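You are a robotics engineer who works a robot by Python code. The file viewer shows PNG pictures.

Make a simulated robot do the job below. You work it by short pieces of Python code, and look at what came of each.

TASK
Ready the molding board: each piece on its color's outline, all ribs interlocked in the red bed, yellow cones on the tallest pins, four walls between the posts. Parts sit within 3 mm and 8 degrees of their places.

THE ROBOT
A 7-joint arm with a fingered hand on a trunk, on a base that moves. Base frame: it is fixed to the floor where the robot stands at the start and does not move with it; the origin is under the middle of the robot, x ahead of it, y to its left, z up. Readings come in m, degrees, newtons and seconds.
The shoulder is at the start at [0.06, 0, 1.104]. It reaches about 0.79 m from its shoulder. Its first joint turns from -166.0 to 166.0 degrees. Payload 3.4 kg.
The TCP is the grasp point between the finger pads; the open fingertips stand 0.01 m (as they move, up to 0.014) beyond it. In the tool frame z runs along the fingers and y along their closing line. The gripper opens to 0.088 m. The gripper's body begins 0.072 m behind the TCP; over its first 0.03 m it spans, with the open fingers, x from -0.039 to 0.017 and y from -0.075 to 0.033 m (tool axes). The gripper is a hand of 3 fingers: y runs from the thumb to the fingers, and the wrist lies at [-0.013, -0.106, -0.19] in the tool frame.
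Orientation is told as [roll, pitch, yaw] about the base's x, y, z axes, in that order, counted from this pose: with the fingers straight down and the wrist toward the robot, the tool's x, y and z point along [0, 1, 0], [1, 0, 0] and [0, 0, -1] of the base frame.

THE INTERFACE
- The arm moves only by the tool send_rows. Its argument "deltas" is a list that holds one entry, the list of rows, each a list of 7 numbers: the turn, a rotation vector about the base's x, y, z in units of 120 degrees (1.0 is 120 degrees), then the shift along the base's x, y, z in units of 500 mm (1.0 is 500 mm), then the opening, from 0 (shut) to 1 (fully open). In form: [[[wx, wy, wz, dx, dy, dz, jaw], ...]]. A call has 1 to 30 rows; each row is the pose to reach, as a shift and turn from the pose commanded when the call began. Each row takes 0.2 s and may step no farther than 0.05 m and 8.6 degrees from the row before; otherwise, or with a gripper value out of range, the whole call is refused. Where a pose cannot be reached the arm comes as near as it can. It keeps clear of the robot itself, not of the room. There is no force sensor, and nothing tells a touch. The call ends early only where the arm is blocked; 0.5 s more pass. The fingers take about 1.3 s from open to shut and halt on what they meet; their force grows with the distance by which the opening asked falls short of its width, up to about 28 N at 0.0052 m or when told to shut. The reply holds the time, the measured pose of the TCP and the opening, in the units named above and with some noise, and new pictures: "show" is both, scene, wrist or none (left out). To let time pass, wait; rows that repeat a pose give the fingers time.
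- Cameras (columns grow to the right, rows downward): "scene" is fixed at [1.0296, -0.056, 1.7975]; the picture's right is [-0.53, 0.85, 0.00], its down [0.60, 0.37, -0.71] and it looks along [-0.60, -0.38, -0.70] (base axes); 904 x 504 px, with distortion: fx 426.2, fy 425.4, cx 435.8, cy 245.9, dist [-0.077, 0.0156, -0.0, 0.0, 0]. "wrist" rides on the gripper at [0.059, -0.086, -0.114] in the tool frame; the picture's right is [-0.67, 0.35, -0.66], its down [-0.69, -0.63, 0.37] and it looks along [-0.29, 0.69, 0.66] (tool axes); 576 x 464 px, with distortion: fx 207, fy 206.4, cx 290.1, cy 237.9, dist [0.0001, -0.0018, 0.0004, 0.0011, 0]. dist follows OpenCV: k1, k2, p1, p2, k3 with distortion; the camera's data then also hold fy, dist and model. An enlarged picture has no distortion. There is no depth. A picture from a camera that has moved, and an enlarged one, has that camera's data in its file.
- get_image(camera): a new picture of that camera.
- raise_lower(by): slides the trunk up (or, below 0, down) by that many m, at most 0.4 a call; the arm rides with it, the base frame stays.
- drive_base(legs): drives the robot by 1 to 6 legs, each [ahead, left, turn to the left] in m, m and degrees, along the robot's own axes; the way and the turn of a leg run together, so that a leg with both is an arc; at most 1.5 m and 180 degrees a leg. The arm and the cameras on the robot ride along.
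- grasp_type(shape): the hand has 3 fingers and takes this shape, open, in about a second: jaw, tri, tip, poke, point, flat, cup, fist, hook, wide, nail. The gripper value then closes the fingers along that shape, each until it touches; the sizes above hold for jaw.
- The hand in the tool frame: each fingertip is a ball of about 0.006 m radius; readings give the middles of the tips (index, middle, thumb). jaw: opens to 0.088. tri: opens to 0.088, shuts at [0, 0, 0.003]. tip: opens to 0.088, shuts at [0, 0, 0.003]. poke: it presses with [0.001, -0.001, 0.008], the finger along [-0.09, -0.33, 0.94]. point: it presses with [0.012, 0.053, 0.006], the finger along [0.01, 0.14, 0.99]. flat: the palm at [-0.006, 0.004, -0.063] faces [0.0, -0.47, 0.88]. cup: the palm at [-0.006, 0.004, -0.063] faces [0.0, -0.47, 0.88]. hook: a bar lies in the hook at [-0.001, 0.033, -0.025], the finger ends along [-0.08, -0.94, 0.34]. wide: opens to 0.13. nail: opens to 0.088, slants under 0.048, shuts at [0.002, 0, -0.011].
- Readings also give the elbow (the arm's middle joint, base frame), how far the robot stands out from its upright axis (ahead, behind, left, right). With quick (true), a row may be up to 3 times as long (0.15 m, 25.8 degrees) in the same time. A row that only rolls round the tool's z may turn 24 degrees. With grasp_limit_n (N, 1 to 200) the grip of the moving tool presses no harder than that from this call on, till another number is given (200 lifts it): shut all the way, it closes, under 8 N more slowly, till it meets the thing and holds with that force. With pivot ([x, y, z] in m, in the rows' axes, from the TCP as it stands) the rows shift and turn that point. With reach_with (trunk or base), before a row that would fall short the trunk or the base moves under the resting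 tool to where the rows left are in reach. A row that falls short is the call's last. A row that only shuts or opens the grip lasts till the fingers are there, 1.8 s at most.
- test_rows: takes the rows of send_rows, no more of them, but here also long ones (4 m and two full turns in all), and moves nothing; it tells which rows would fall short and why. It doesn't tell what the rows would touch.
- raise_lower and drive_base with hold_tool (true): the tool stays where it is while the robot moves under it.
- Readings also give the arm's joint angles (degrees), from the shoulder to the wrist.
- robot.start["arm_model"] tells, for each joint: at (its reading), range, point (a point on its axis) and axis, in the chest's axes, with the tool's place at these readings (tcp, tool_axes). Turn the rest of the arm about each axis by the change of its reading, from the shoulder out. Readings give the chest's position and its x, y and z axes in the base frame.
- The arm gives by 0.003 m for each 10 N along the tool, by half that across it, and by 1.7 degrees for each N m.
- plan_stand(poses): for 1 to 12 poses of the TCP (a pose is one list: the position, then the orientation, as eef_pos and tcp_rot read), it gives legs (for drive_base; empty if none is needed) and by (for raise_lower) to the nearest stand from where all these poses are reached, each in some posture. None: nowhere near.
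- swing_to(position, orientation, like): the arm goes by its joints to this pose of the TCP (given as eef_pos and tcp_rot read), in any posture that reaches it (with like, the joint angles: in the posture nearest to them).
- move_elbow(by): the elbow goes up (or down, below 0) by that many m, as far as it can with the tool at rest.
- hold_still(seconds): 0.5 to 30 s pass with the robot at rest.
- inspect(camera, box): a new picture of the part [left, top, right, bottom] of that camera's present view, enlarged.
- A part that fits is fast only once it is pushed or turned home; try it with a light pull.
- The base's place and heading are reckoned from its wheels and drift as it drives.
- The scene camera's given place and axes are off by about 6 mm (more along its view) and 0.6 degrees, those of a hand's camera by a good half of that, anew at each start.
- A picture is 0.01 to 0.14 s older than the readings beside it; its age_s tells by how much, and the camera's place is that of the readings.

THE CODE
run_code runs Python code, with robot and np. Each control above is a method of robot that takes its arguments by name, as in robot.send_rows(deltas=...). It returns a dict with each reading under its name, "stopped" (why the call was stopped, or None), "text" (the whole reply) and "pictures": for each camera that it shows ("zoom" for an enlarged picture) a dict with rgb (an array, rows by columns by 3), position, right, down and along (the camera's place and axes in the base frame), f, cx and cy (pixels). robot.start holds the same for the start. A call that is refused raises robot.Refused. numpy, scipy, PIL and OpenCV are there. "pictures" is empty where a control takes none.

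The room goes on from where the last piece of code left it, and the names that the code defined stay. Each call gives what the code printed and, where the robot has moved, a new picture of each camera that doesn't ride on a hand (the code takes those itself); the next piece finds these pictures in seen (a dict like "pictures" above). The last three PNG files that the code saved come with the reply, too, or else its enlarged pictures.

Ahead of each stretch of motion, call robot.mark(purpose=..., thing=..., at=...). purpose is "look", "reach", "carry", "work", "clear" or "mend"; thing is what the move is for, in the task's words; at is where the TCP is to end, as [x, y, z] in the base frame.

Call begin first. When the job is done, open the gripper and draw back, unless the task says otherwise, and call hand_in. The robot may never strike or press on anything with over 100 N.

Request:
begin()

```text
The code runs in /workdir/runs/start0.
time_s: 0.0
eef_pos: [-0.053, -0.3466, 1.1629]
tcp_rot: [-0.1, -0.1, 0.0]
width: 0.0874
shape: jaw
fingertips: [[0.0049, 0.0492, 0.0022], [-0.0088, 0.0497, 0.0023], [-0.0006, -0.0501, 0.0014]]
joint angles: [-9.7, -32.5, -107.0, 78.0, 5.7, 97.5, -98.1]
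elbow: [-0.0808, -0.056, 1.3192]
trunk travel left (down, up): [-0.577, 0.013]
robot x, y, heading: [-0.0027, 0.0024, -0.1]
stands out: [0.274, 0.276, 0.281, 0.398]
chest position: [-0.0023, 0.0005, 1.1038]
chest axes: [[1.0, 0.0, 0.0014], [0.0, 1.0, 0.0], [-0.0014, 0.0, 1.0]]
at 0 s; pictures: scene
```

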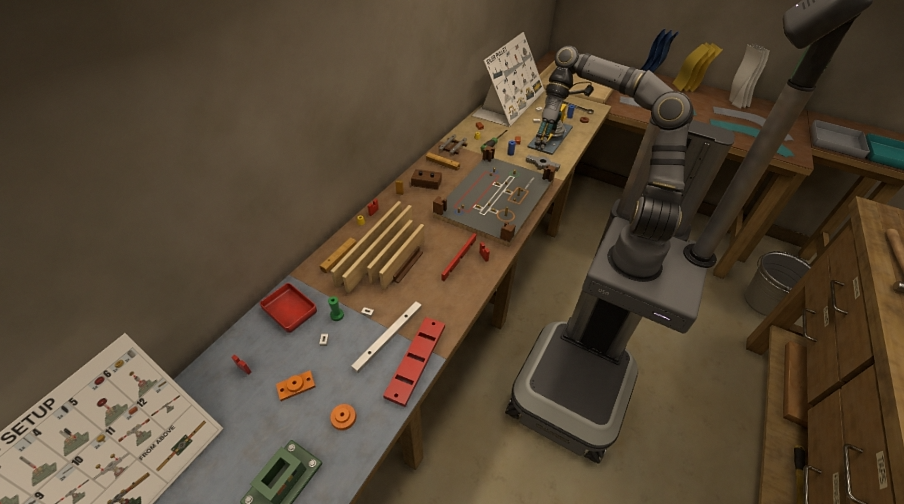

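```python
print(robot.start.keys())
for k,v in robot.start.items():
    if k not in('pictures',): print(k, v)
p=robot.start['pictures']['scene']
print({k:v for k,v in p.items() if k!='rgb'})
r=robot.inspect(camera='scene',box=[410,130,570,260])
print(r['text'])
print({k:(v if k!='rgb' else v.shape) for k,v in r['pictures']['zoom'].items()})
r=robot.inspect(camera='scene',box=[300,170,500,320])
r=robot.inspect(camera='scene',box=[220,270,470,440])
```

```text
dict_keys(['stopped', 'text', 'time_s', 'eef_pos', 'tcp_rot', 'width', 'shape', 'fingertips', 'joint angles', 'elbow', 'trunk travel left (down, up)', 'robot x, y, heading', 'stands out', 'chest position', 'chest axes', 'pictures', 'arm_model'])
stopped None
text time_s: 0.0
eef_pos: [-0.053, -0.3466, 1.1629]
tcp_rot: [-0.1, -0.1, 0.0]
width: 0.0874
shape: jaw
fingertips: [[0.0049, 0.0492, 0.0022], [-0.0088, 0.0497, 0.0023], [-0.0006, -0.0501, 0.0014]]
joint angles: [-9.7, -32.5, -107.0, 78.0, 5.7, 97.5, -98.1]
elbow: [-0.0808, -0.056, 1.3192]
trunk travel left (down, up): [-0.577, 0.013]
robot x, y, heading: [-0.0027, 0.0024, -0.1]
stands out: [0.274, 0.276, 0.281, 0.398]
chest position: [-0.0023, 0.0005, 1.1038]
chest axes: [[1.0, 0.0, 0.0014], [0.0, 1.0, 0.0], [-0.0014, 0.0, 1.0]]
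time_s 0.0
eef_pos [-0.053, -0.3466, 1.1629]
tcp_rot [-0.1, -0.1, 0.0]
width 0.0874
shape jaw
fingertips [[0.0049, 0.0492, 0.0022], [-0.0088, 0.0497, 0.0023], [-0.0006, -0.0501, 0.0014]]
joint angles [-9.7, -32.5, -107.0, 78.0, 5.7, 97.5, -98.1]
elbow [-0.0808, -0.056, 1.3192]
trunk travel left (down, up) [-0.577, 0.013]
robot x, y, heading [-0.0027, 0.0024, -0.1]
stands out [0.274, 0.276, 0.281, 0.398]
chest position [-0.0023, 0.0005, 1.1038]
chest axes [[1.0, 0.0, 0.0014], [0.0, 1.0, 0.0], [-0.0014, 0.0, 1.0]]
arm_model {'at': [-9.68, -32.47, -106.99, 78.03, 5.67, 97.45, -98.09], 'range': [[-164.0, 164.0], [-84.0, 118.0], [-147.0, 147.0], [2.0, 147.0], [-164.0, 164.0], [-115.0, 115.0], [-172.0, 172.0]], 'point': [[0.0613, 0.0, -0.1533], [0.0616, 0.0, 0.0003], [0.0203, -0.007, 0.0662], [-0.0787, -0.0572, 0.2148], [-0.1147, -0.1508, 0.2464], [-0.1549, -0.3581, 0.251], [-0.1129, -0.3582, 0.195]], 'axis': [[-0.0014, 0.0, -1.0], [-0.1681, 0.9858, 0.0002], [-0.528, -0.0902, 0.8445], [0.8453, -0.1524, 0.5122], [-0.1902, -0.9815, 0.0218], [0.7918, -0.1402, 0.5945], [0.6002, -0.0019, -0.7999]], 'slides': [False, False, False, False, False, False, False], 'tcp': [-0.0494, -0.3459, 0.0609], 'tool_axes': [[0.0007, 1.0, -0.0018], [1.0, -0.0008, -0.0021], [-0.0021, -0.0018, -1.0]]}
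{'position': array([ 1.0296, -0.056 ,  1.7975]), 'right': array([-0.5316,  0.847 ,  0.    ]), 'down': array([ 0.5954,  0.3736, -0.7113]), 'along': array([-0.6025, -0.3781, -0.7029]), 'f': 426.2, 'cx': 435.8, 'cy': 245.9, 'fy': 425.4, 'dist': array([-0.077 ,  0.0156, -0.    ,  0.    ,  0.    ]), 'model': 'radial', 'age_s': 0.102}
3.84 times; it has an f, cx and cy of its own
{'position': array([ 1.0296, -0.056 ,  1.7975]), 'right': array([-0.5316,  0.847 ,  0.    ]), 'down': array([ 0.5954,  0.3736, -0.7113]), 'along': array([-0.6025, -0.3781, -0.7029]), 'f': 1636.7, 'cx': 240.6, 'cy': 451.7, 'age_s': 0.102, 'rgb': (506, 904, 3)}
at 0 s; pictures: 002_zoom.png, 003_zoom.png, 004_zoom.png
```

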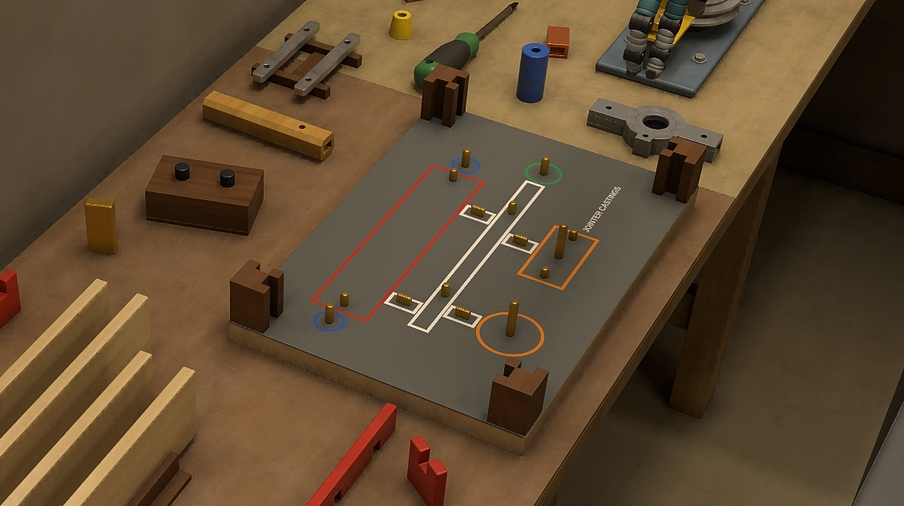

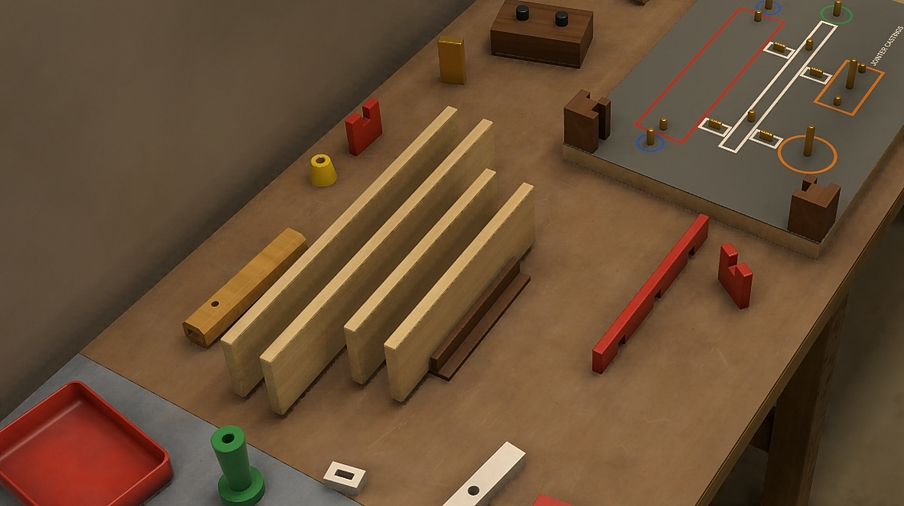

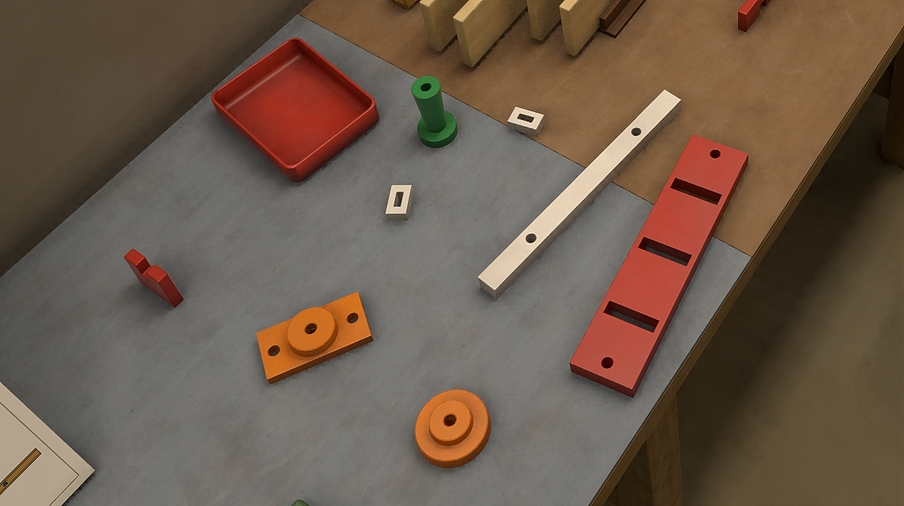

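```python
from PIL import Image
import cv2
def zoom(box,name=None,cam='scene'):
    r=robot.inspect(camera=cam,box=box)
    z=r['pictures']['zoom']
    if name: Image.fromarray(z['rgb']).save(name)
    return z
Z={}
Z['a']=zoom([430,155,560,240],'a.png')
Z['b']=zoom([420,90,620,190],'b.png')
Z['c']=zoom([470,20,590,130],'c.png')
```

```text
at 0 s; pictures: a.png, b.png, c.png
```

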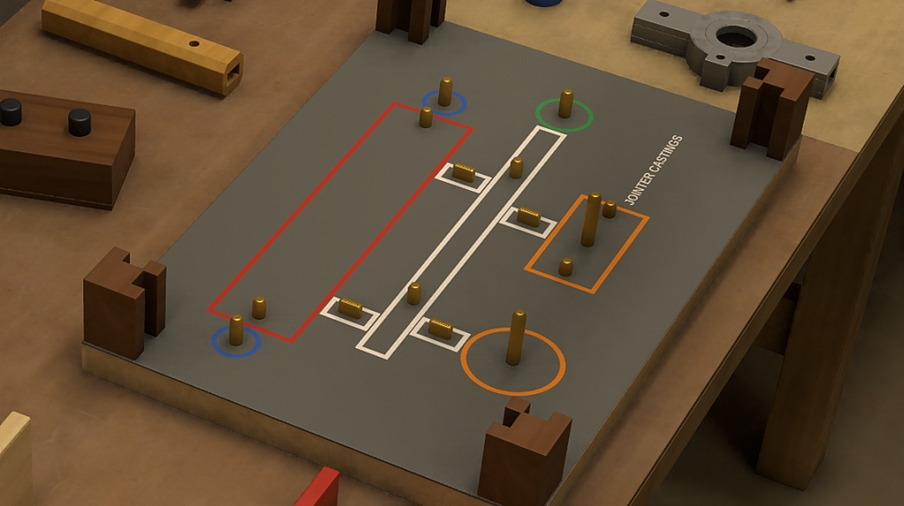

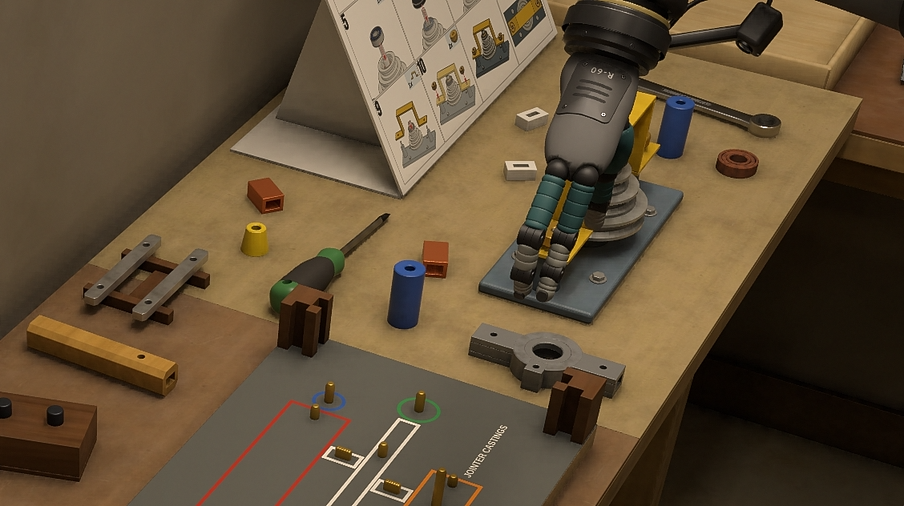

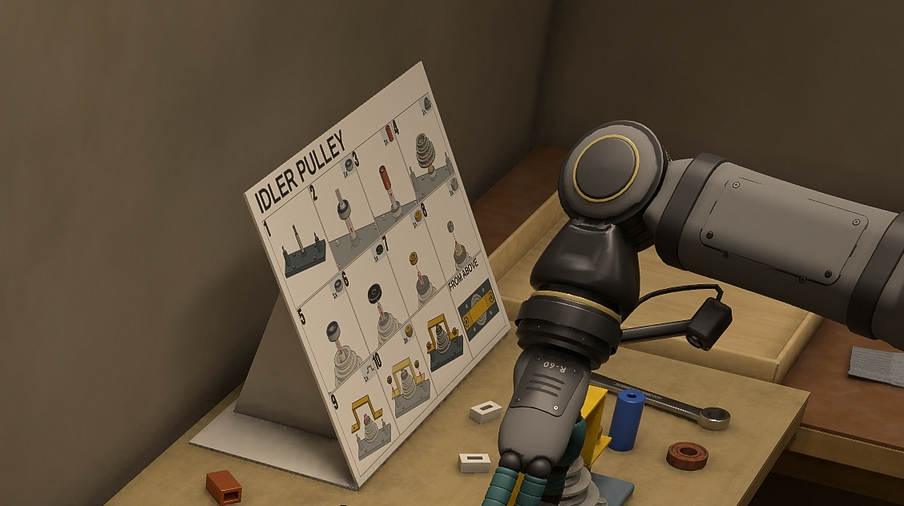

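```python
r=robot.get_image(camera='wrist')
w0=r['pictures']['wrist']
print({k:v for k,v in w0.items() if k!='rgb'})
Image.fromarray(w0['rgb']).resize((1152,928),Image.LANCZOS).save('w0.png')
Z['d']=zoom([0,330,240,504],'d.png')
Z['e']=zoom([590,20,904,200],'e.png')
```

```text
{'position': array([-0.1383, -0.2862,  1.2758]), 'right': array([ 0.3484, -0.6679,  0.6577]), 'down': array([-0.6288, -0.6868, -0.3645]), 'along': array([ 0.6951, -0.2865, -0.6593]), 'f': 207.0, 'cx': 290.1, 'cy': 237.9, 'fy': 206.4, 'dist': array([ 0.0001, -0.0018,  0.0004,  0.0011,  0.    ]), 'model': 'radial', 'age_s': 0.08}
at 0 s; pictures: w0.png, d.png, e.png
```

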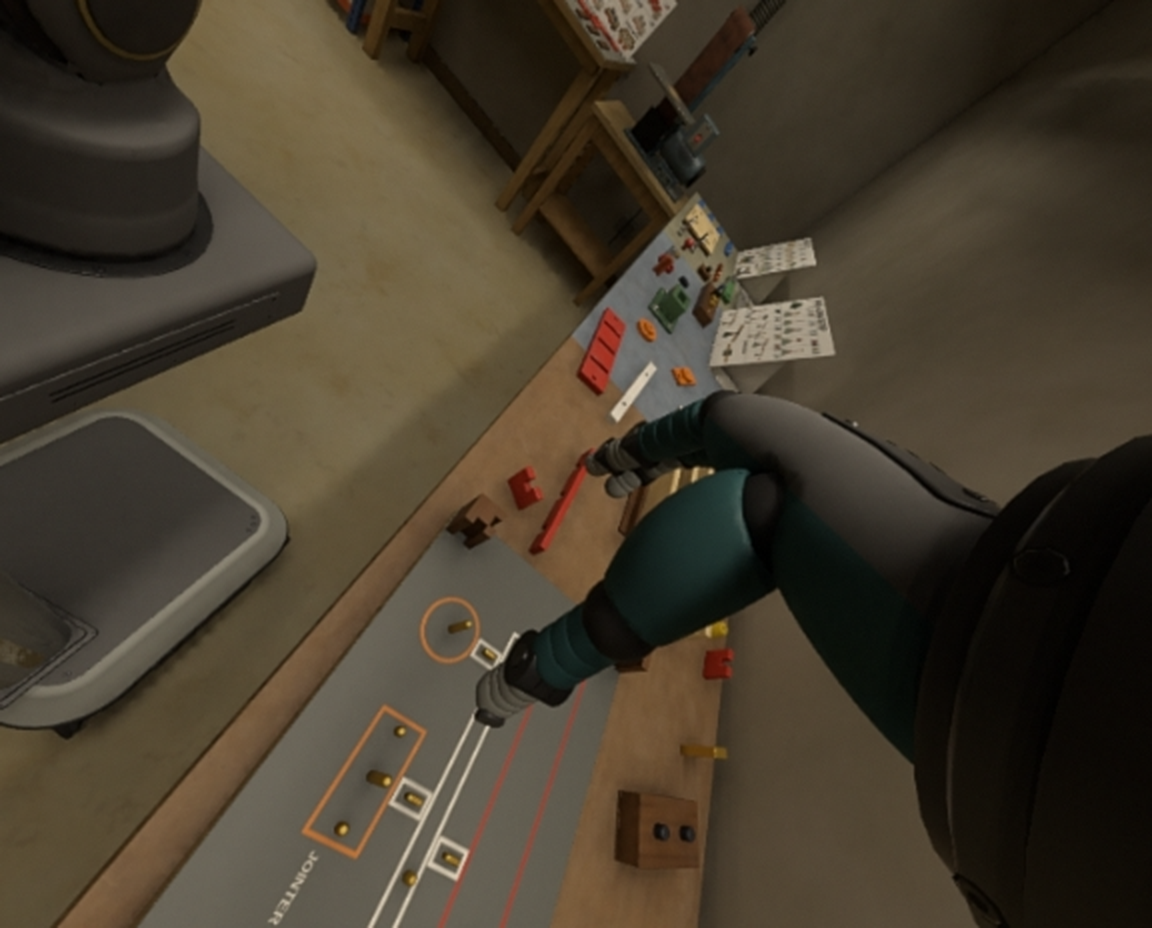

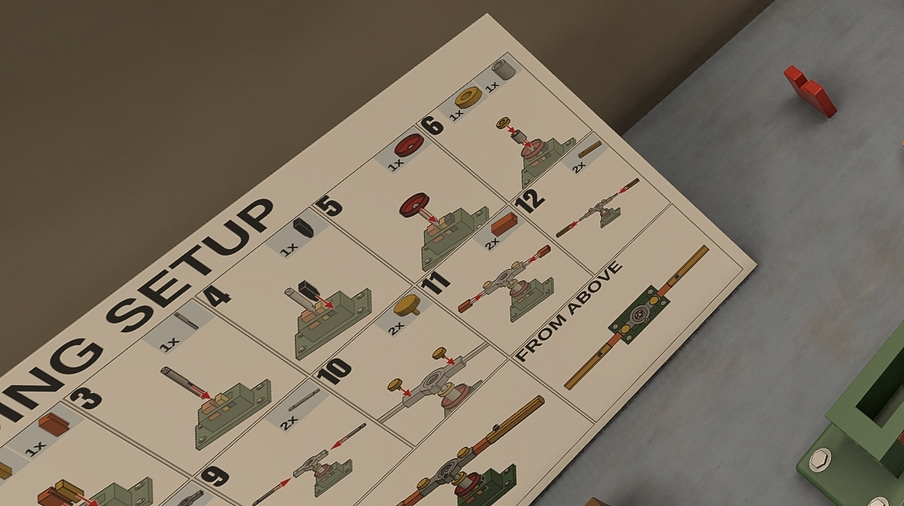

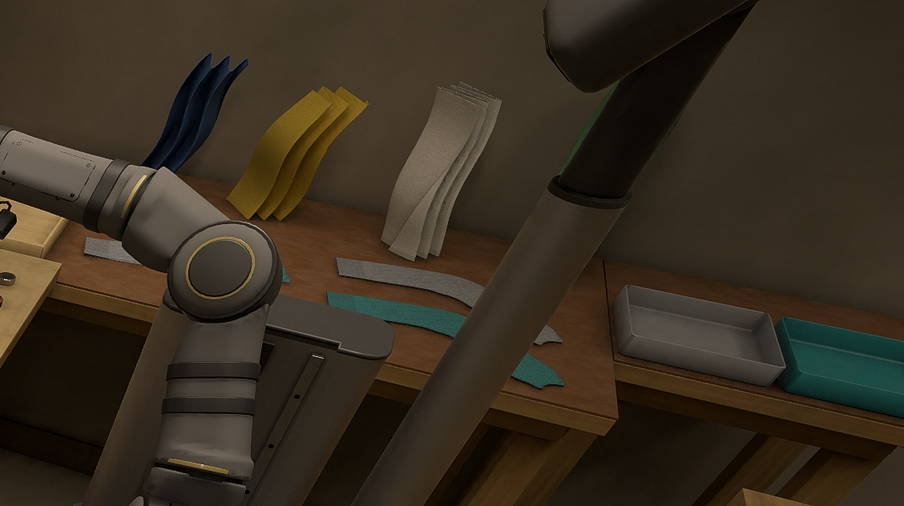

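```python
import pickle, time
from scipy.spatial.transform import Rotation as Rot
from scipy.optimize import least_squares
from PIL import ImageDraw
np.set_printoptions(precision=4,suppress=True,linewidth=150)
def camR(c): 
    M=np.array([c['right'],c['down'],c['along']],float)
    U,S,Vt=np.linalg.svd(M); return U@Vt
def Kof(c): return np.array([[c['f'],0,c['cx']],[0,c.get('fy',c['f']),c['cy']],[0,0,1.]])
def proj(c,P):
    P=np.atleast_2d(np.array(P,float)); Q=(P-np.array(c['position']))@camR(c).T
    x=Q[:,0]/Q[:,2]; y=Q[:,1]/Q[:,2]
    if 'dist' in c and c['dist'] is not None:
        k1,k2,p1,p2,k3=c['dist']; r2=x*x+y*y; d=1+k1*r2+k2*r2**2+k3*r2**3
        x,y=x*d+2*p1*x*y+p2*(r2+2*x*x), y*d+p1*(r2+2*y*y)+2*p2*x*y
    return np.c_[c['f']*x+c['cx'],c.get('fy',c['f'])*y+c['cy']]
def ray(c,uv):
    uv=np.atleast_2d(np.array(uv,float))
    if 'dist' in c and c['dist'] is not None:
        n=cv2.undistortPoints(uv.reshape(-1,1,2),Kof(c),np.array(c['dist'],float)).reshape(-1,2)
    else: n=np.c_[(uv[:,0]-c['cx'])/c['f'],(uv[:,1]-c['cy'])/c.get('fy',c['f'])]
    d=np.c_[n,np.ones(len(n))]@camR(c)
    return d/np.linalg.norm(d,axis=1)[:,None]
def onz(c,uv,z):
    d=ray(c,uv); o=np.array(c['position']); t=(z-o[2])/d[:,2]
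    P=o+d*t[:,None]
    return P[0] if np.ndim(uv)==1 else P
def tri(obs):
    A=np.zeros((3,3));b=np.zeros(3)
    for c,uv in obs:
        d=ray(c,uv)[0]; M=np.eye(3)-np.outer(d,d); A+=M; b+=M@np.array(c['position'])
    P=np.linalg.solve(A,b)
    res=[np.linalg.norm(np.cross(ray(c,uv)[0],P-np.array(c['position']))) for c,uv in obs]
    return P,np.array(res)
Z['w1']=zoom([140,290,290,440],'w1.png','wrist')
Z['w2']=zoom([200,200,320,320],'w2.png','wrist')
Z['w3']=zoom([270,130,390,230],'w3.png','wrist')
for k in ['w1','w2','w3']: print({a:(v if a!='rgb' else v.shape) for a,v in Z[k].items()})
```

```text
{'position': array([-0.1383, -0.2862,  1.2758]), 'right': array([ 0.3484, -0.6679,  0.6577]), 'down': array([-0.6288, -0.6868, -0.3645]), 'along': array([ 0.6951, -0.2865, -0.6593]), 'f': 630.3, 'cx': 518.1, 'cy': -159.1, 'age_s': 0.08, 'rgb': (461, 576, 3)}
{'position': array([-0.1383, -0.2862,  1.2758]), 'right': array([ 0.3484, -0.6679,  0.6577]), 'down': array([-0.6288, -0.6868, -0.3645]), 'along': array([ 0.6951, -0.2865, -0.6593]), 'f': 792.2, 'cx': 403.4, 'cy': 145.5, 'age_s': 0.08, 'rgb': (461, 576, 3)}
{'position': array([-0.1383, -0.2862,  1.2758]), 'right': array([ 0.3484, -0.6679,  0.6577]), 'down': array([-0.6288, -0.6868, -0.3645]), 'along': array([ 0.6951, -0.2865, -0.6593]), 'f': 950.0, 'cx': 105.4, 'cy': 496.9, 'age_s': 0.08, 'rgb': (461, 576, 3)}
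at 0 s; pictures: w1.png, w2.png, w3.png
```

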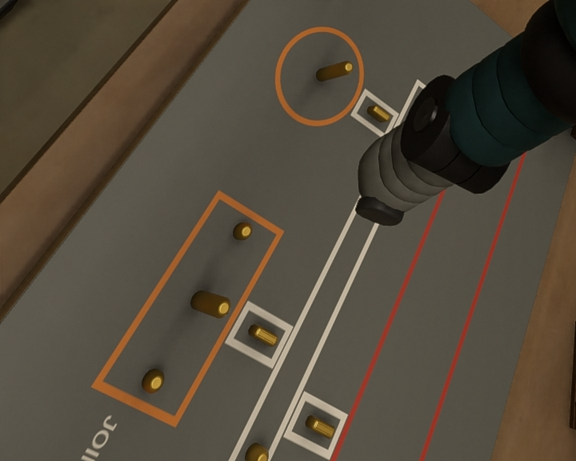

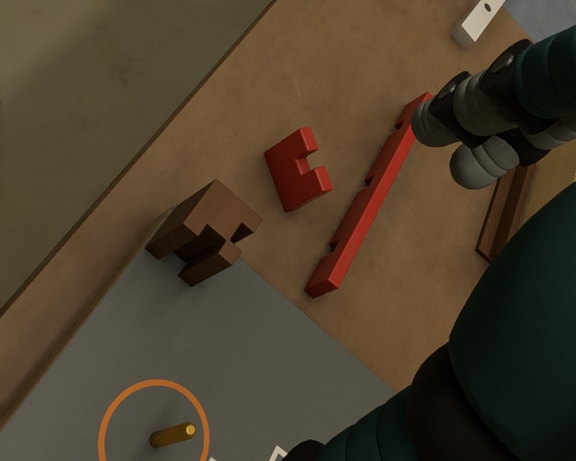

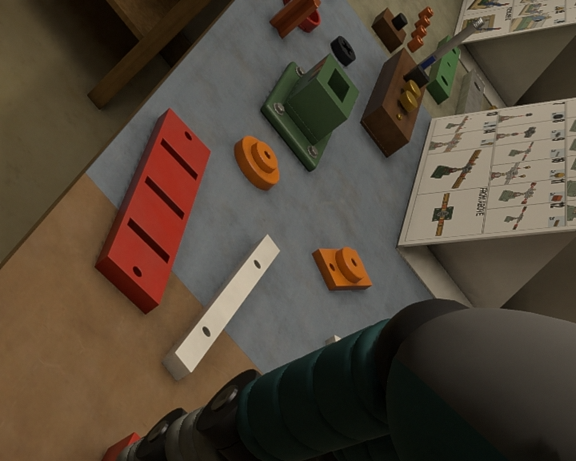

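```python
a=Z['a'];w1=Z['w1'];w3=Z['w3']
for n,p,q in [('orc1',(525,268),(283,232)),('orc2',(594,292),(219,192)),('orc3',(648,217),(93,385)),('tallpin',(519,313),(348,67)),('tall2',(594,195),(223,308)),('runner corner',(388,358),(418,80))]:
    print(n,tri([(a,p),(w1,q)]))
Z['f']=zoom([220,270,470,440])
f=Z['f']
for n,p,q in [('bed hole',(715,154),(137,271)),('bed hole2',(607,362),(188,135)),('run',(636,131),(206,331)),('run2',(531,238),(257,264)),('wheel',(450,420),(266,155)),('blk',(311,328),(353,262))]:
    print(n,tri([(f,p),(w3,q)]))
```

```text
orc1 (array([-0.0769, -0.4534,  0.8819]), array([0.0052, 0.0052]))
orc2 (array([-0.0776, -0.4097,  0.8827]), array([0.0054, 0.0054]))
orc3 (array([-0.1609, -0.4115,  0.8819]), array([0.0059, 0.0059]))
tallpin (array([ 0.0023, -0.4235,  0.9162]), array([0.0058, 0.0058]))
tall2 (array([-0.1188, -0.433 ,  0.9157]), array([0.0058, 0.0058]))
runner corner (array([ 0.0377, -0.484 ,  0.8821]), array([0.0048, 0.0048]))
bed hole (array([ 0.4876, -0.3978,  0.8753]), array([0.0056, 0.0056]))
bed hole2 (array([ 0.6999, -0.364 ,  0.8754]), array([0.0061, 0.0061]))
run (array([ 0.5056, -0.4728,  0.8758]), array([0.0056, 0.0056]))
run2 (array([ 0.6449, -0.4854,  0.8756]), array([0.0052, 0.0052]))
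wheel (array([ 0.8023, -0.4375,  0.878 ]), array([0.0057, 0.0057]))
blk (array([ 0.8055, -0.5821,  0.8795]), array([0.0051, 0.0051]))
at 0 s; pictures: 014_zoom.png
```

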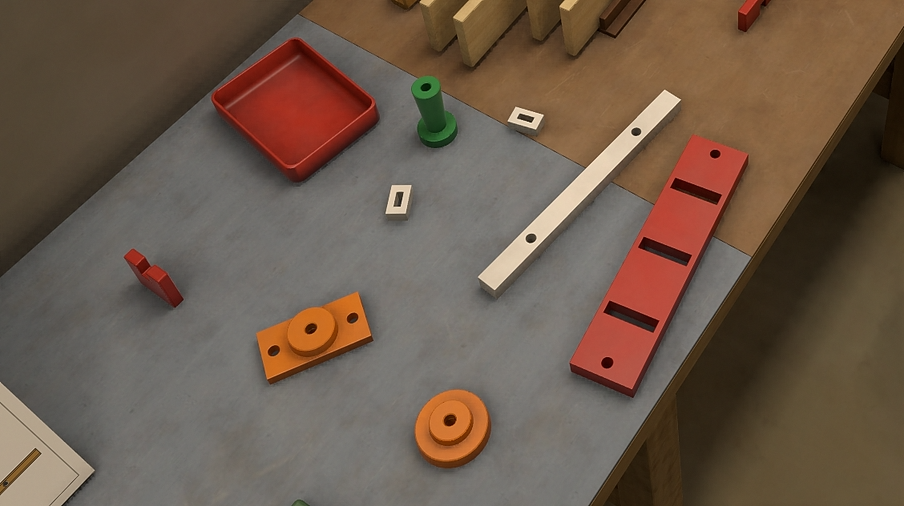

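```python
def scene_mosaic(x0=200,y0=90,x1=620,y1=450):
    # undistorted pinhole mosaic at ~6x
    base=robot.get_image(camera='scene')['pictures']['scene']
    tiles=[]
    for ty in range(y0,y1,72):
        for tx in range(x0,x1,135):
            # skip tiles far from the bench diagonal
            tiles.append(zoom([tx,ty,tx+150,ty+84]))
    return tiles
tiles0=scene_mosaic()
def ortho(tiles,z,xr,yr,res=0.0005):
    # picture: right = -x ... keep: columns = x increasing to the right, rows = y decreasing downward
    xs=np.arange(xr[0],xr[1],res); ys=np.arange(yr[1],yr[0],-res)
    X,Y=np.meshgrid(xs,ys); P=np.c_[X.ravel(),Y.ravel(),np.full(X.size,z)]
    out=np.zeros((len(ys),len(xs),3),np.uint8); best=np.full(X.shape,-1e9)
    for t in tiles:
        uv=proj(t,P); h,w=t['rgb'].shape[:2]
        dep=((P-np.array(t['position']))@camR(t)[2]).reshape(X.shape)
        u=uv[:,0].reshape(X.shape).astype(np.float32); v=uv[:,1].reshape(X.shape).astype(np.float32)
        m=np.minimum(np.minimum(u,w-1-u),np.minimum(v,h-1-v)); m[dep<=0]=-1
        im=cv2.remap(t['rgb'],u,v,cv2.INTER_CUBIC)
        s=(m>0)&(m>best); out[s]=im[s]; best[s]=m[s]
    return out,xs,ys
def grid(img,xs,ys,step=0.05,name=None):
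    im=Image.fromarray(img).convert('RGB'); d=ImageDraw.Draw(im,'RGBA'); res=xs[1]-xs[0]
    for x in np.arange(np.ceil(xs[0]/step)*step,xs[-1],step):
        u=(x-xs[0])/res; d.line([(u,0),(u,im.size[1])],fill=(0,255,255,60)); d.text((u+2,2),'%.3f'%x,fill=(255,255,255,255))
    for y in np.arange(np.ceil(ys[-1]/step)*step,ys[0],step):
        v=(ys[0]-y)/res; d.line([(0,v),(im.size[0],v)],fill=(0,255,255,60)); d.text((2,v+2),'%.3f'%y,fill=(255,255,255,255))
    if name: im.save(name)
    return im
o,xs,ys=ortho(tiles0,0.862,(-0.85,0.25),(-0.95,-0.25),0.0007); grid(o,xs,ys,0.05,'o1.png')
o,xs,ys=ortho(tiles0,0.862,(0.0,1.0),(-0.95,-0.25),0.0007); grid(o,xs,ys,0.05,'o2.png')
o,xs,ys=ortho(tiles0,0.882,(-0.32,0.15),(-0.68,-0.32),0.00033); grid(o,xs,ys,0.02,'o3.png')
print(tiles0[0]['f'],len(tiles0))
```

```text
2424.0 20
at 0 s; pictures: o1.png, o2.png, o3.png
```

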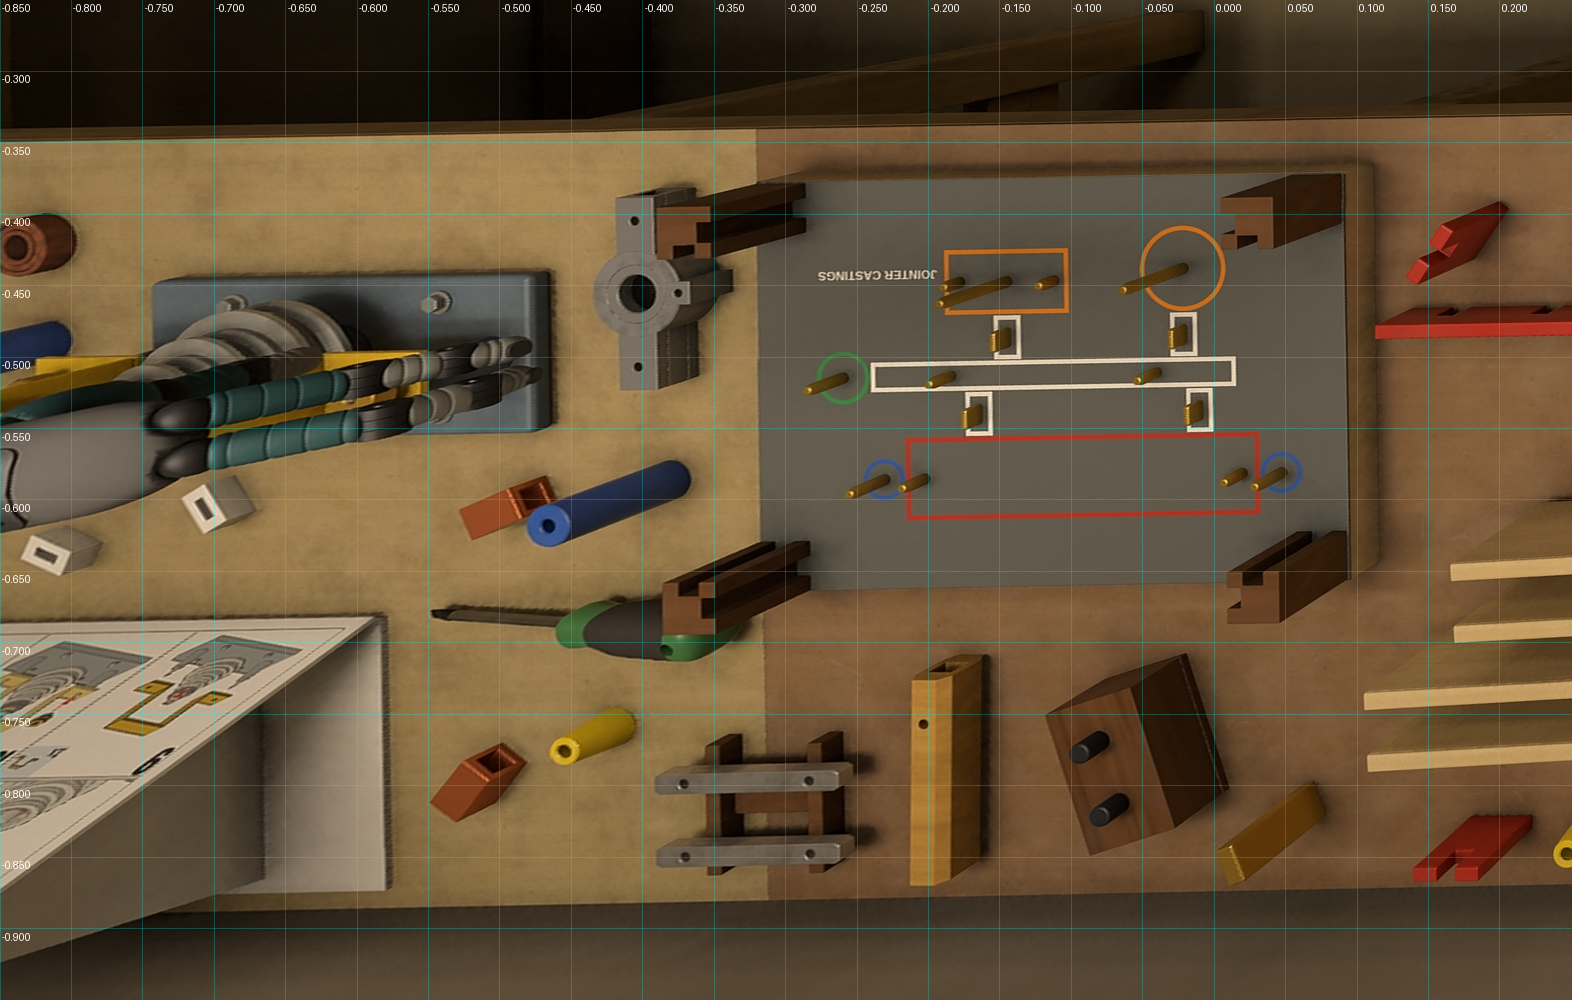

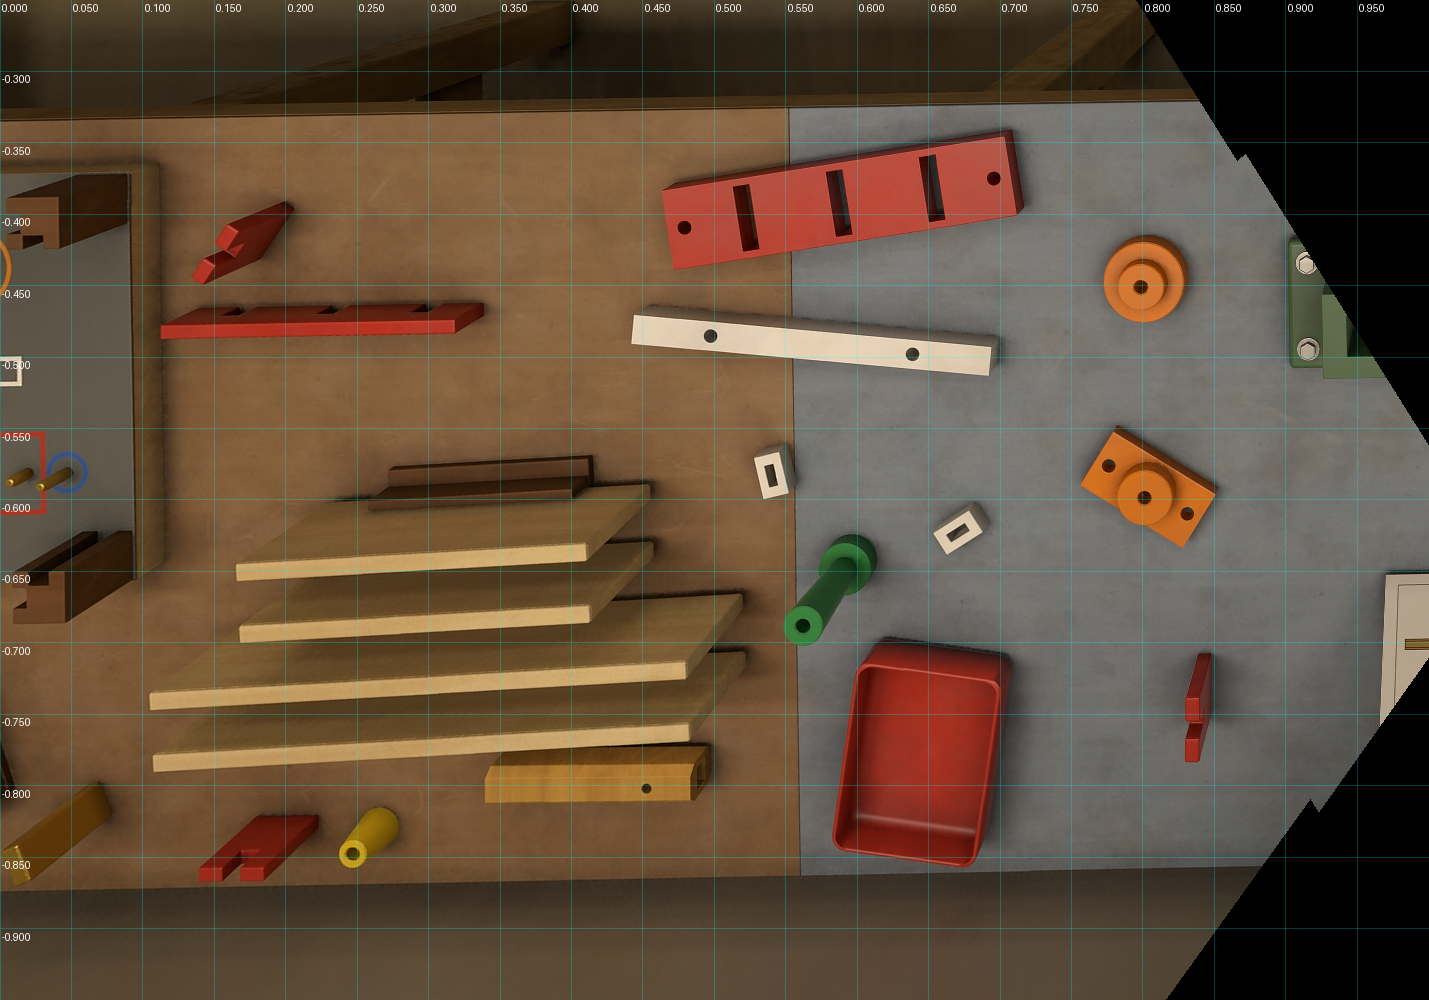

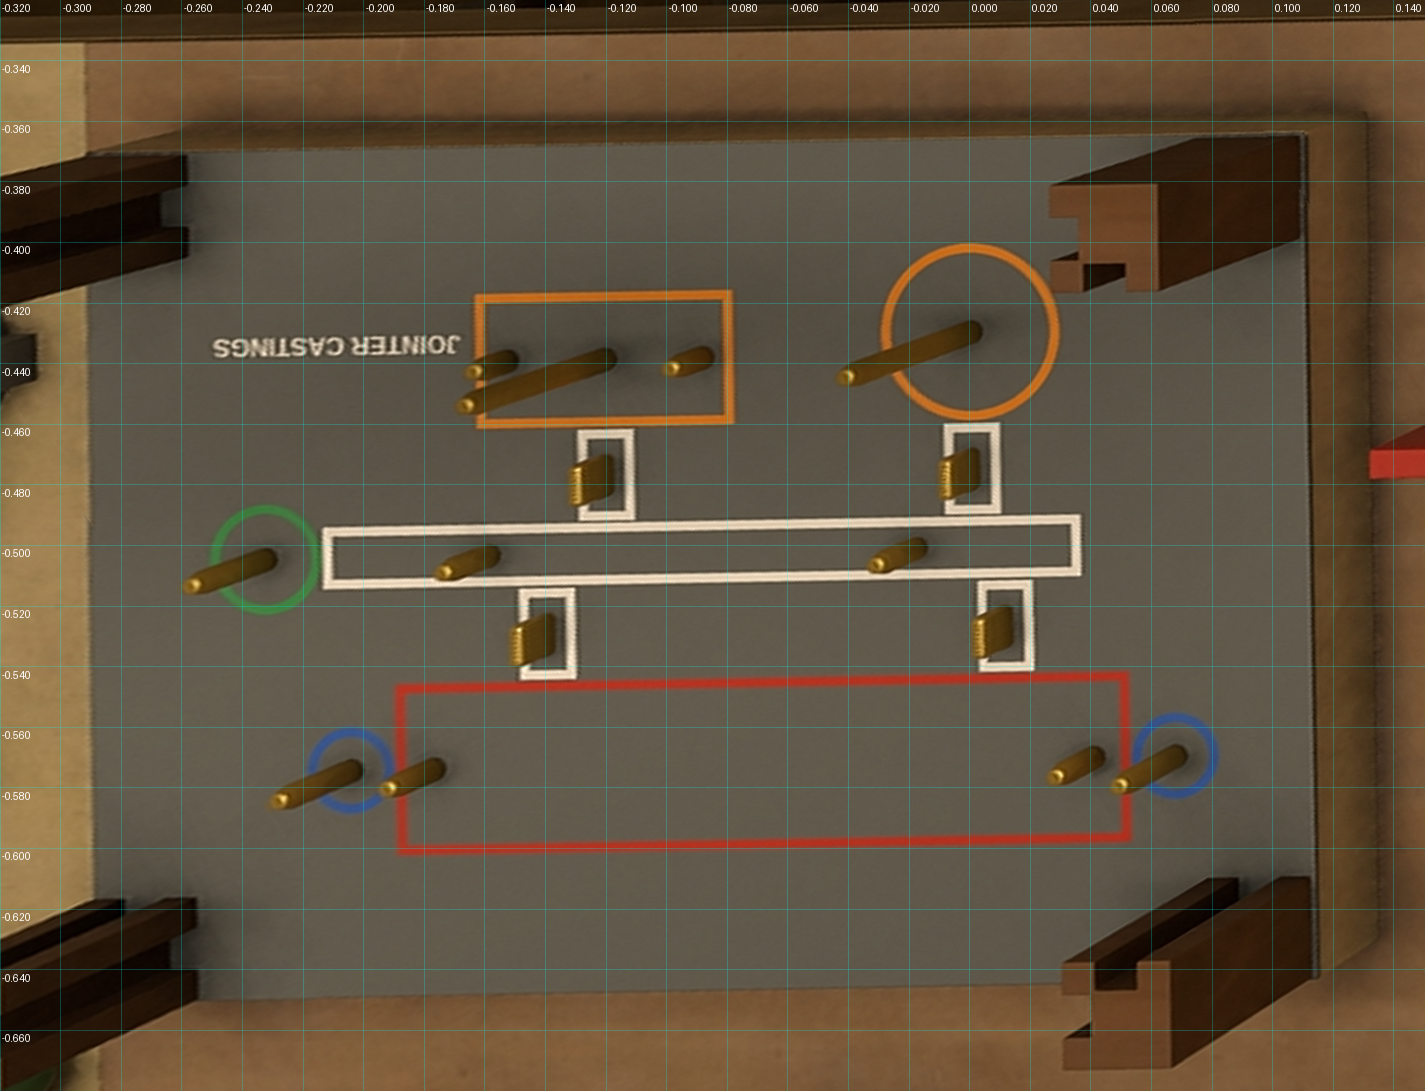

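```python
Z['r1']=zoom([480,170,800,480],'r1.png')
Z['r2']=zoom([360,180,620,490],'r2.png')
Z['r3']=zoom([0,0,200,400],'r3.png','wrist')
for P in [[0.265,-0.825,0.875],[0.845,-0.72,0.885],[-0.42,-0.755,0.875],[-0.79,-0.63,0.87],[0.06,-0.57,0.92]]:
  for yaw in (-90,0,180):
    r=robot.plan_stand(poses=[P+[0,0,yaw]]); print(P,yaw,r['text'])
```

```text
[0.265, -0.825, 0.875] -90 legs: [[0.15, -0.3, 0.0], [0.0, 0.0, -60.0]]
by: -0.3
[0.265, -0.825, 0.875] 0 legs: [[0.15, -0.3, 0.0], [0.0, 0.0, -90.0]]
by: -0.3
[0.265, -0.825, 0.875] 180 legs: [[0.3, -0.3, 0.0], [0.0, 0.0, -90.0]]
by: -0.3
[0.845, -0.72, 0.885] -90 legs: [[0.675, -0.15, 0.0], [0.0, 0.0, -15.0]]
by: 0.0
[0.845, -0.72, 0.885] 0 legs: [[0.9, -0.3, 0.0], [0.0, 0.0, -60.0]]
by: -0.3
[0.845, -0.72, 0.885] 180 legs: [[0.9, -0.3, 0.0], [0.0, 0.0, -60.0]]
by: -0.3
[-0.42, -0.755, 0.875] -90 legs: [[-0.45, -0.225, 0.0], [0.0, 0.0, -15.0]]
by: -0.2
[-0.42, -0.755, 0.875] 0 legs: [[-0.6, -0.3, 0.0], [0.0, 0.0, -60.0]]
by: -0.3
[-0.42, -0.755, 0.875] 180 legs: [[-0.45, -0.225, 0.0], [0.0, 0.0, -15.0]]
by: -0.2
[-0.79, -0.63, 0.87] -90 legs: [[-0.6, -0.15, 0.0]]
by: 0.0
[-0.79, -0.63, 0.87] 0 legs: [[-0.75, -0.225, 0.0], [0.0, 0.0, -15.0]]
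by: -0.2
[-0.79, -0.63, 0.87] 180 legs: [[-0.525, -0.225, 0.0], [0.0, 0.0, -15.0]]
by: -0.2
[0.06, -0.57, 0.92] -90 legs: []
by: 0.0
[0.06, -0.57, 0.92] 0 legs: [[0.0, -0.15, 0.0]]
by: 0.0
[0.06, -0.57, 0.92] 180 legs: [[0.0, -0.15, 0.0]]
by: 0.0
at 0 s; pictures: scene, r1.png, r2.png, r3.png
```

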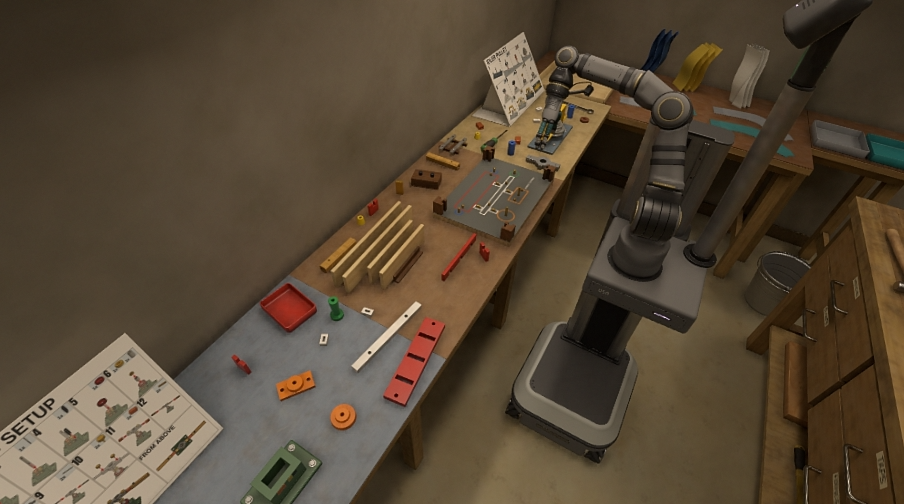

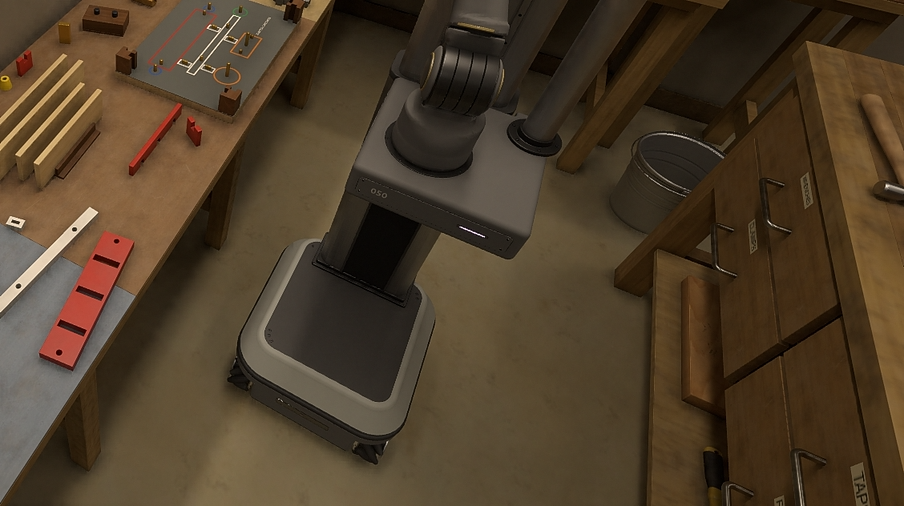

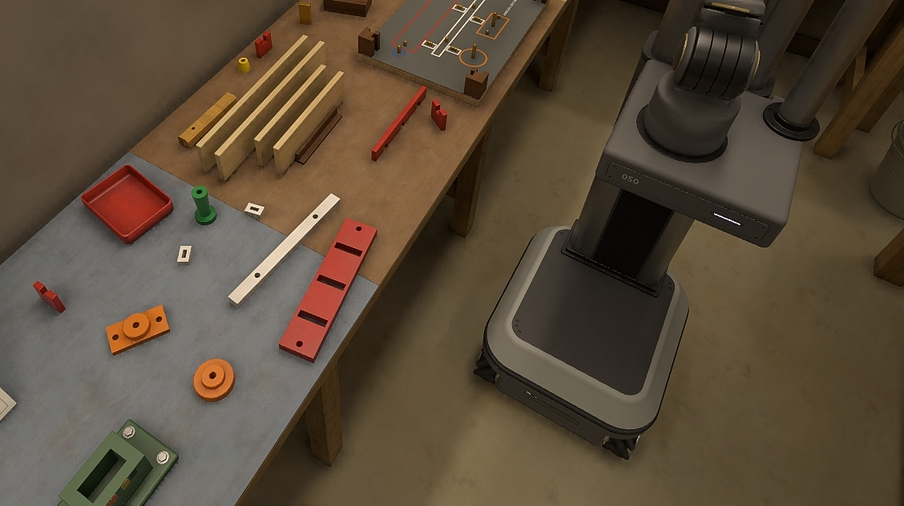

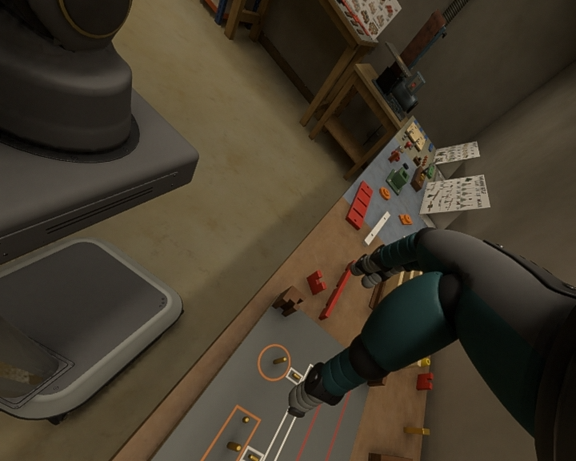

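```python
r2=Z['r2'];r1=Z['r1'];r3=Z['r3']
print('legs',onz(r2,[(331,466),(343,451),(311,455),(466,237),(476,222),(449,229),(553,91),(539,86)],0))
print('wheels',onz(r2,[(488,383),(625,458)],0.0))
print('plat',tri([(r2,(604,155)),(r3,(198,155))]))
print('plat bottom',tri([(r2,(597,178)),(r3,(192,181))]))
print('plat corners',onz(r1,[(355,172),(530,232),(395,78),(560,125)],0.93))
print('left furn',onz(r1,[(614,287),(640,296),(559,168),(580,172),(650,235),(612,205)],0))
o,xs,ys=ortho([robot.start['pictures']['scene']],0.0,(-1.8,1.2),(-1.0,1.2),0.0025); grid(o,xs,ys,0.2,'o1.png')
```

```text
legs [[ 0.6015 -0.4162  0.    ]
 [ 0.5568 -0.4101  0.    ]
 [ 0.607  -0.4726  0.    ]
 [-0.1832 -0.4284 -0.    ]
 [-0.2527 -0.4263  0.    ]
 [-0.1818 -0.488   0.    ]
 [-0.9745 -0.4377  0.    ]
 [-0.9726 -0.4945  0.    ]]
wheels [[ 0.2069 -0.1741  0.    ]
 [ 0.1976  0.1929  0.    ]]
plat (array([ 0.1678, -0.1025,  0.9335]), array([0.0068, 0.0068]))
plat bottom (array([ 0.1675, -0.103 ,  0.8712]), array([0.0032, 0.0032]))
plat corners [[ 0.1711 -0.1052  0.93  ]
 [ 0.1466  0.1758  0.93  ]
 [-0.1218 -0.1155  0.93  ]
 [-0.1509  0.1867  0.93  ]]
left furn [[-0.7125  0.679   0.    ]
 [-0.7195  0.7496  0.    ]
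 [-1.1672  0.4714  0.    ]
 [-1.1866  0.5389  0.    ]
 [-1.0005  0.7667  0.    ]
 [-1.0764  0.6494  0.    ]]
at 0 s; pictures: o1.png
```

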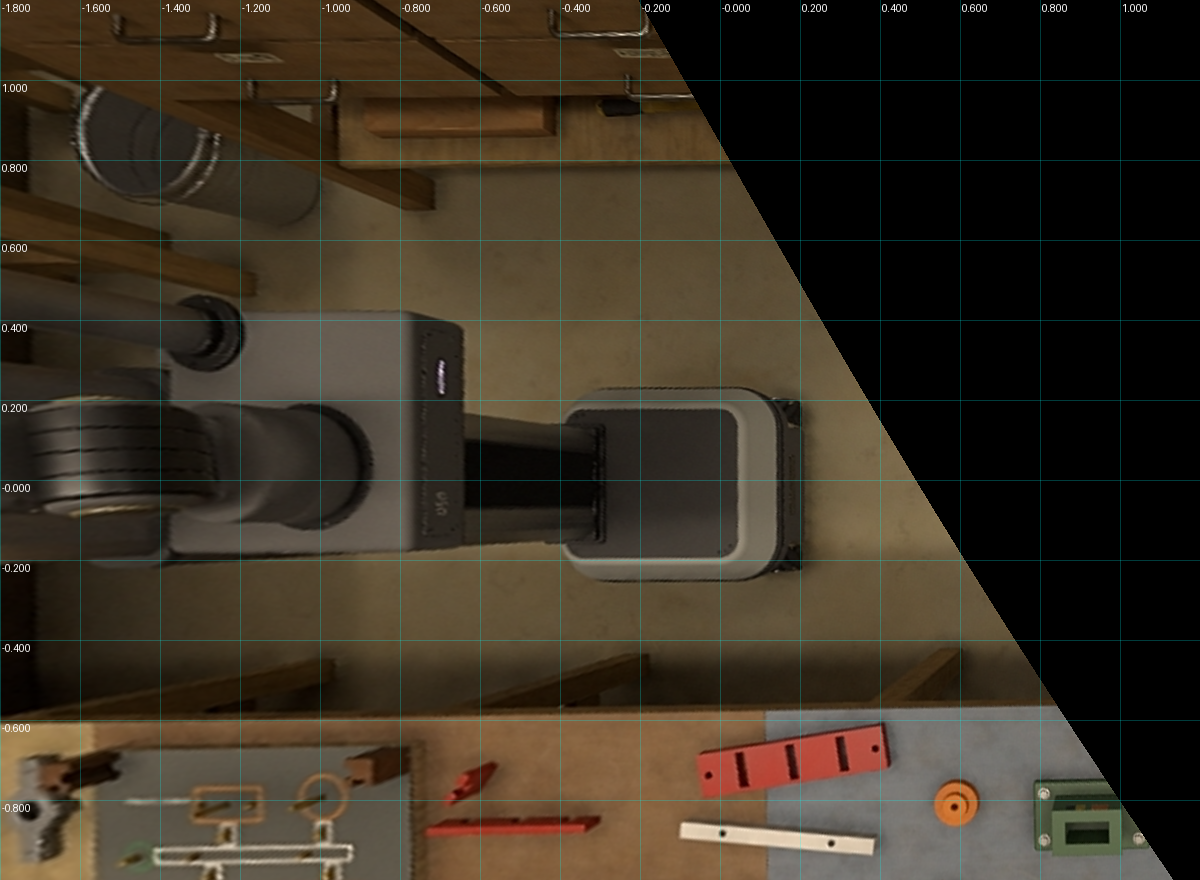

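```python
R0=np.array([[0,1,0],[1,0,0],[0,0,-1.]]).T
def rpy2R(rpy): return Rot.from_euler('xyz',rpy,degrees=True).as_matrix()@R0
def R2rpy(R): return Rot.from_matrix(R@R0.T).as_euler('xyz',degrees=True)
st=robot.start
Rt=rpy2R(st['tcp_rot']); pt=np.array(st['eef_pos'])
print('cam in tool',Rt.T@(w0['position']-pt), '\n',camR(w0)@Rt)
def draw_pts(z,P,name,r=3,sc=1,col=(0,255,0)):
    im=Image.fromarray(z['rgb']); 
    if sc!=1: im=im.resize((im.size[0]*sc,im.size[1]*sc),Image.LANCZOS)
    d=ImageDraw.Draw(im)
    for p,(u,v) in zip(P,proj(z,P)):
        u=(u+.5)*sc-.5;v=(v+.5)*sc-.5
        rr=r if r>0.1 else r*z['f']*sc/((p-z['position'])@z['along'])
        d.ellipse([u-rr,v-rr,u+rr,v+rr],outline=col)
    im.save(name)
tips=np.array(st['fingertips'])@Rt.T+pt
z=zoom([215,200,365,380],None,'wrist'); draw_pts(z,tips,'a.png',0.006,2)
z=zoom([500,70,650,154]); draw_pts(z,tips,'b.png',0.006,1)
z=zoom([310,195,460,295],'c.png')
```

```text
cam in tool [ 0.0602 -0.0851 -0.1132] 
 [[-0.6691  0.3495 -0.6559]
 [-0.6862 -0.6294  0.3646]
 [-0.2854  0.694   0.661 ]]
at 0 s; pictures: a.png, b.png, c.png
```

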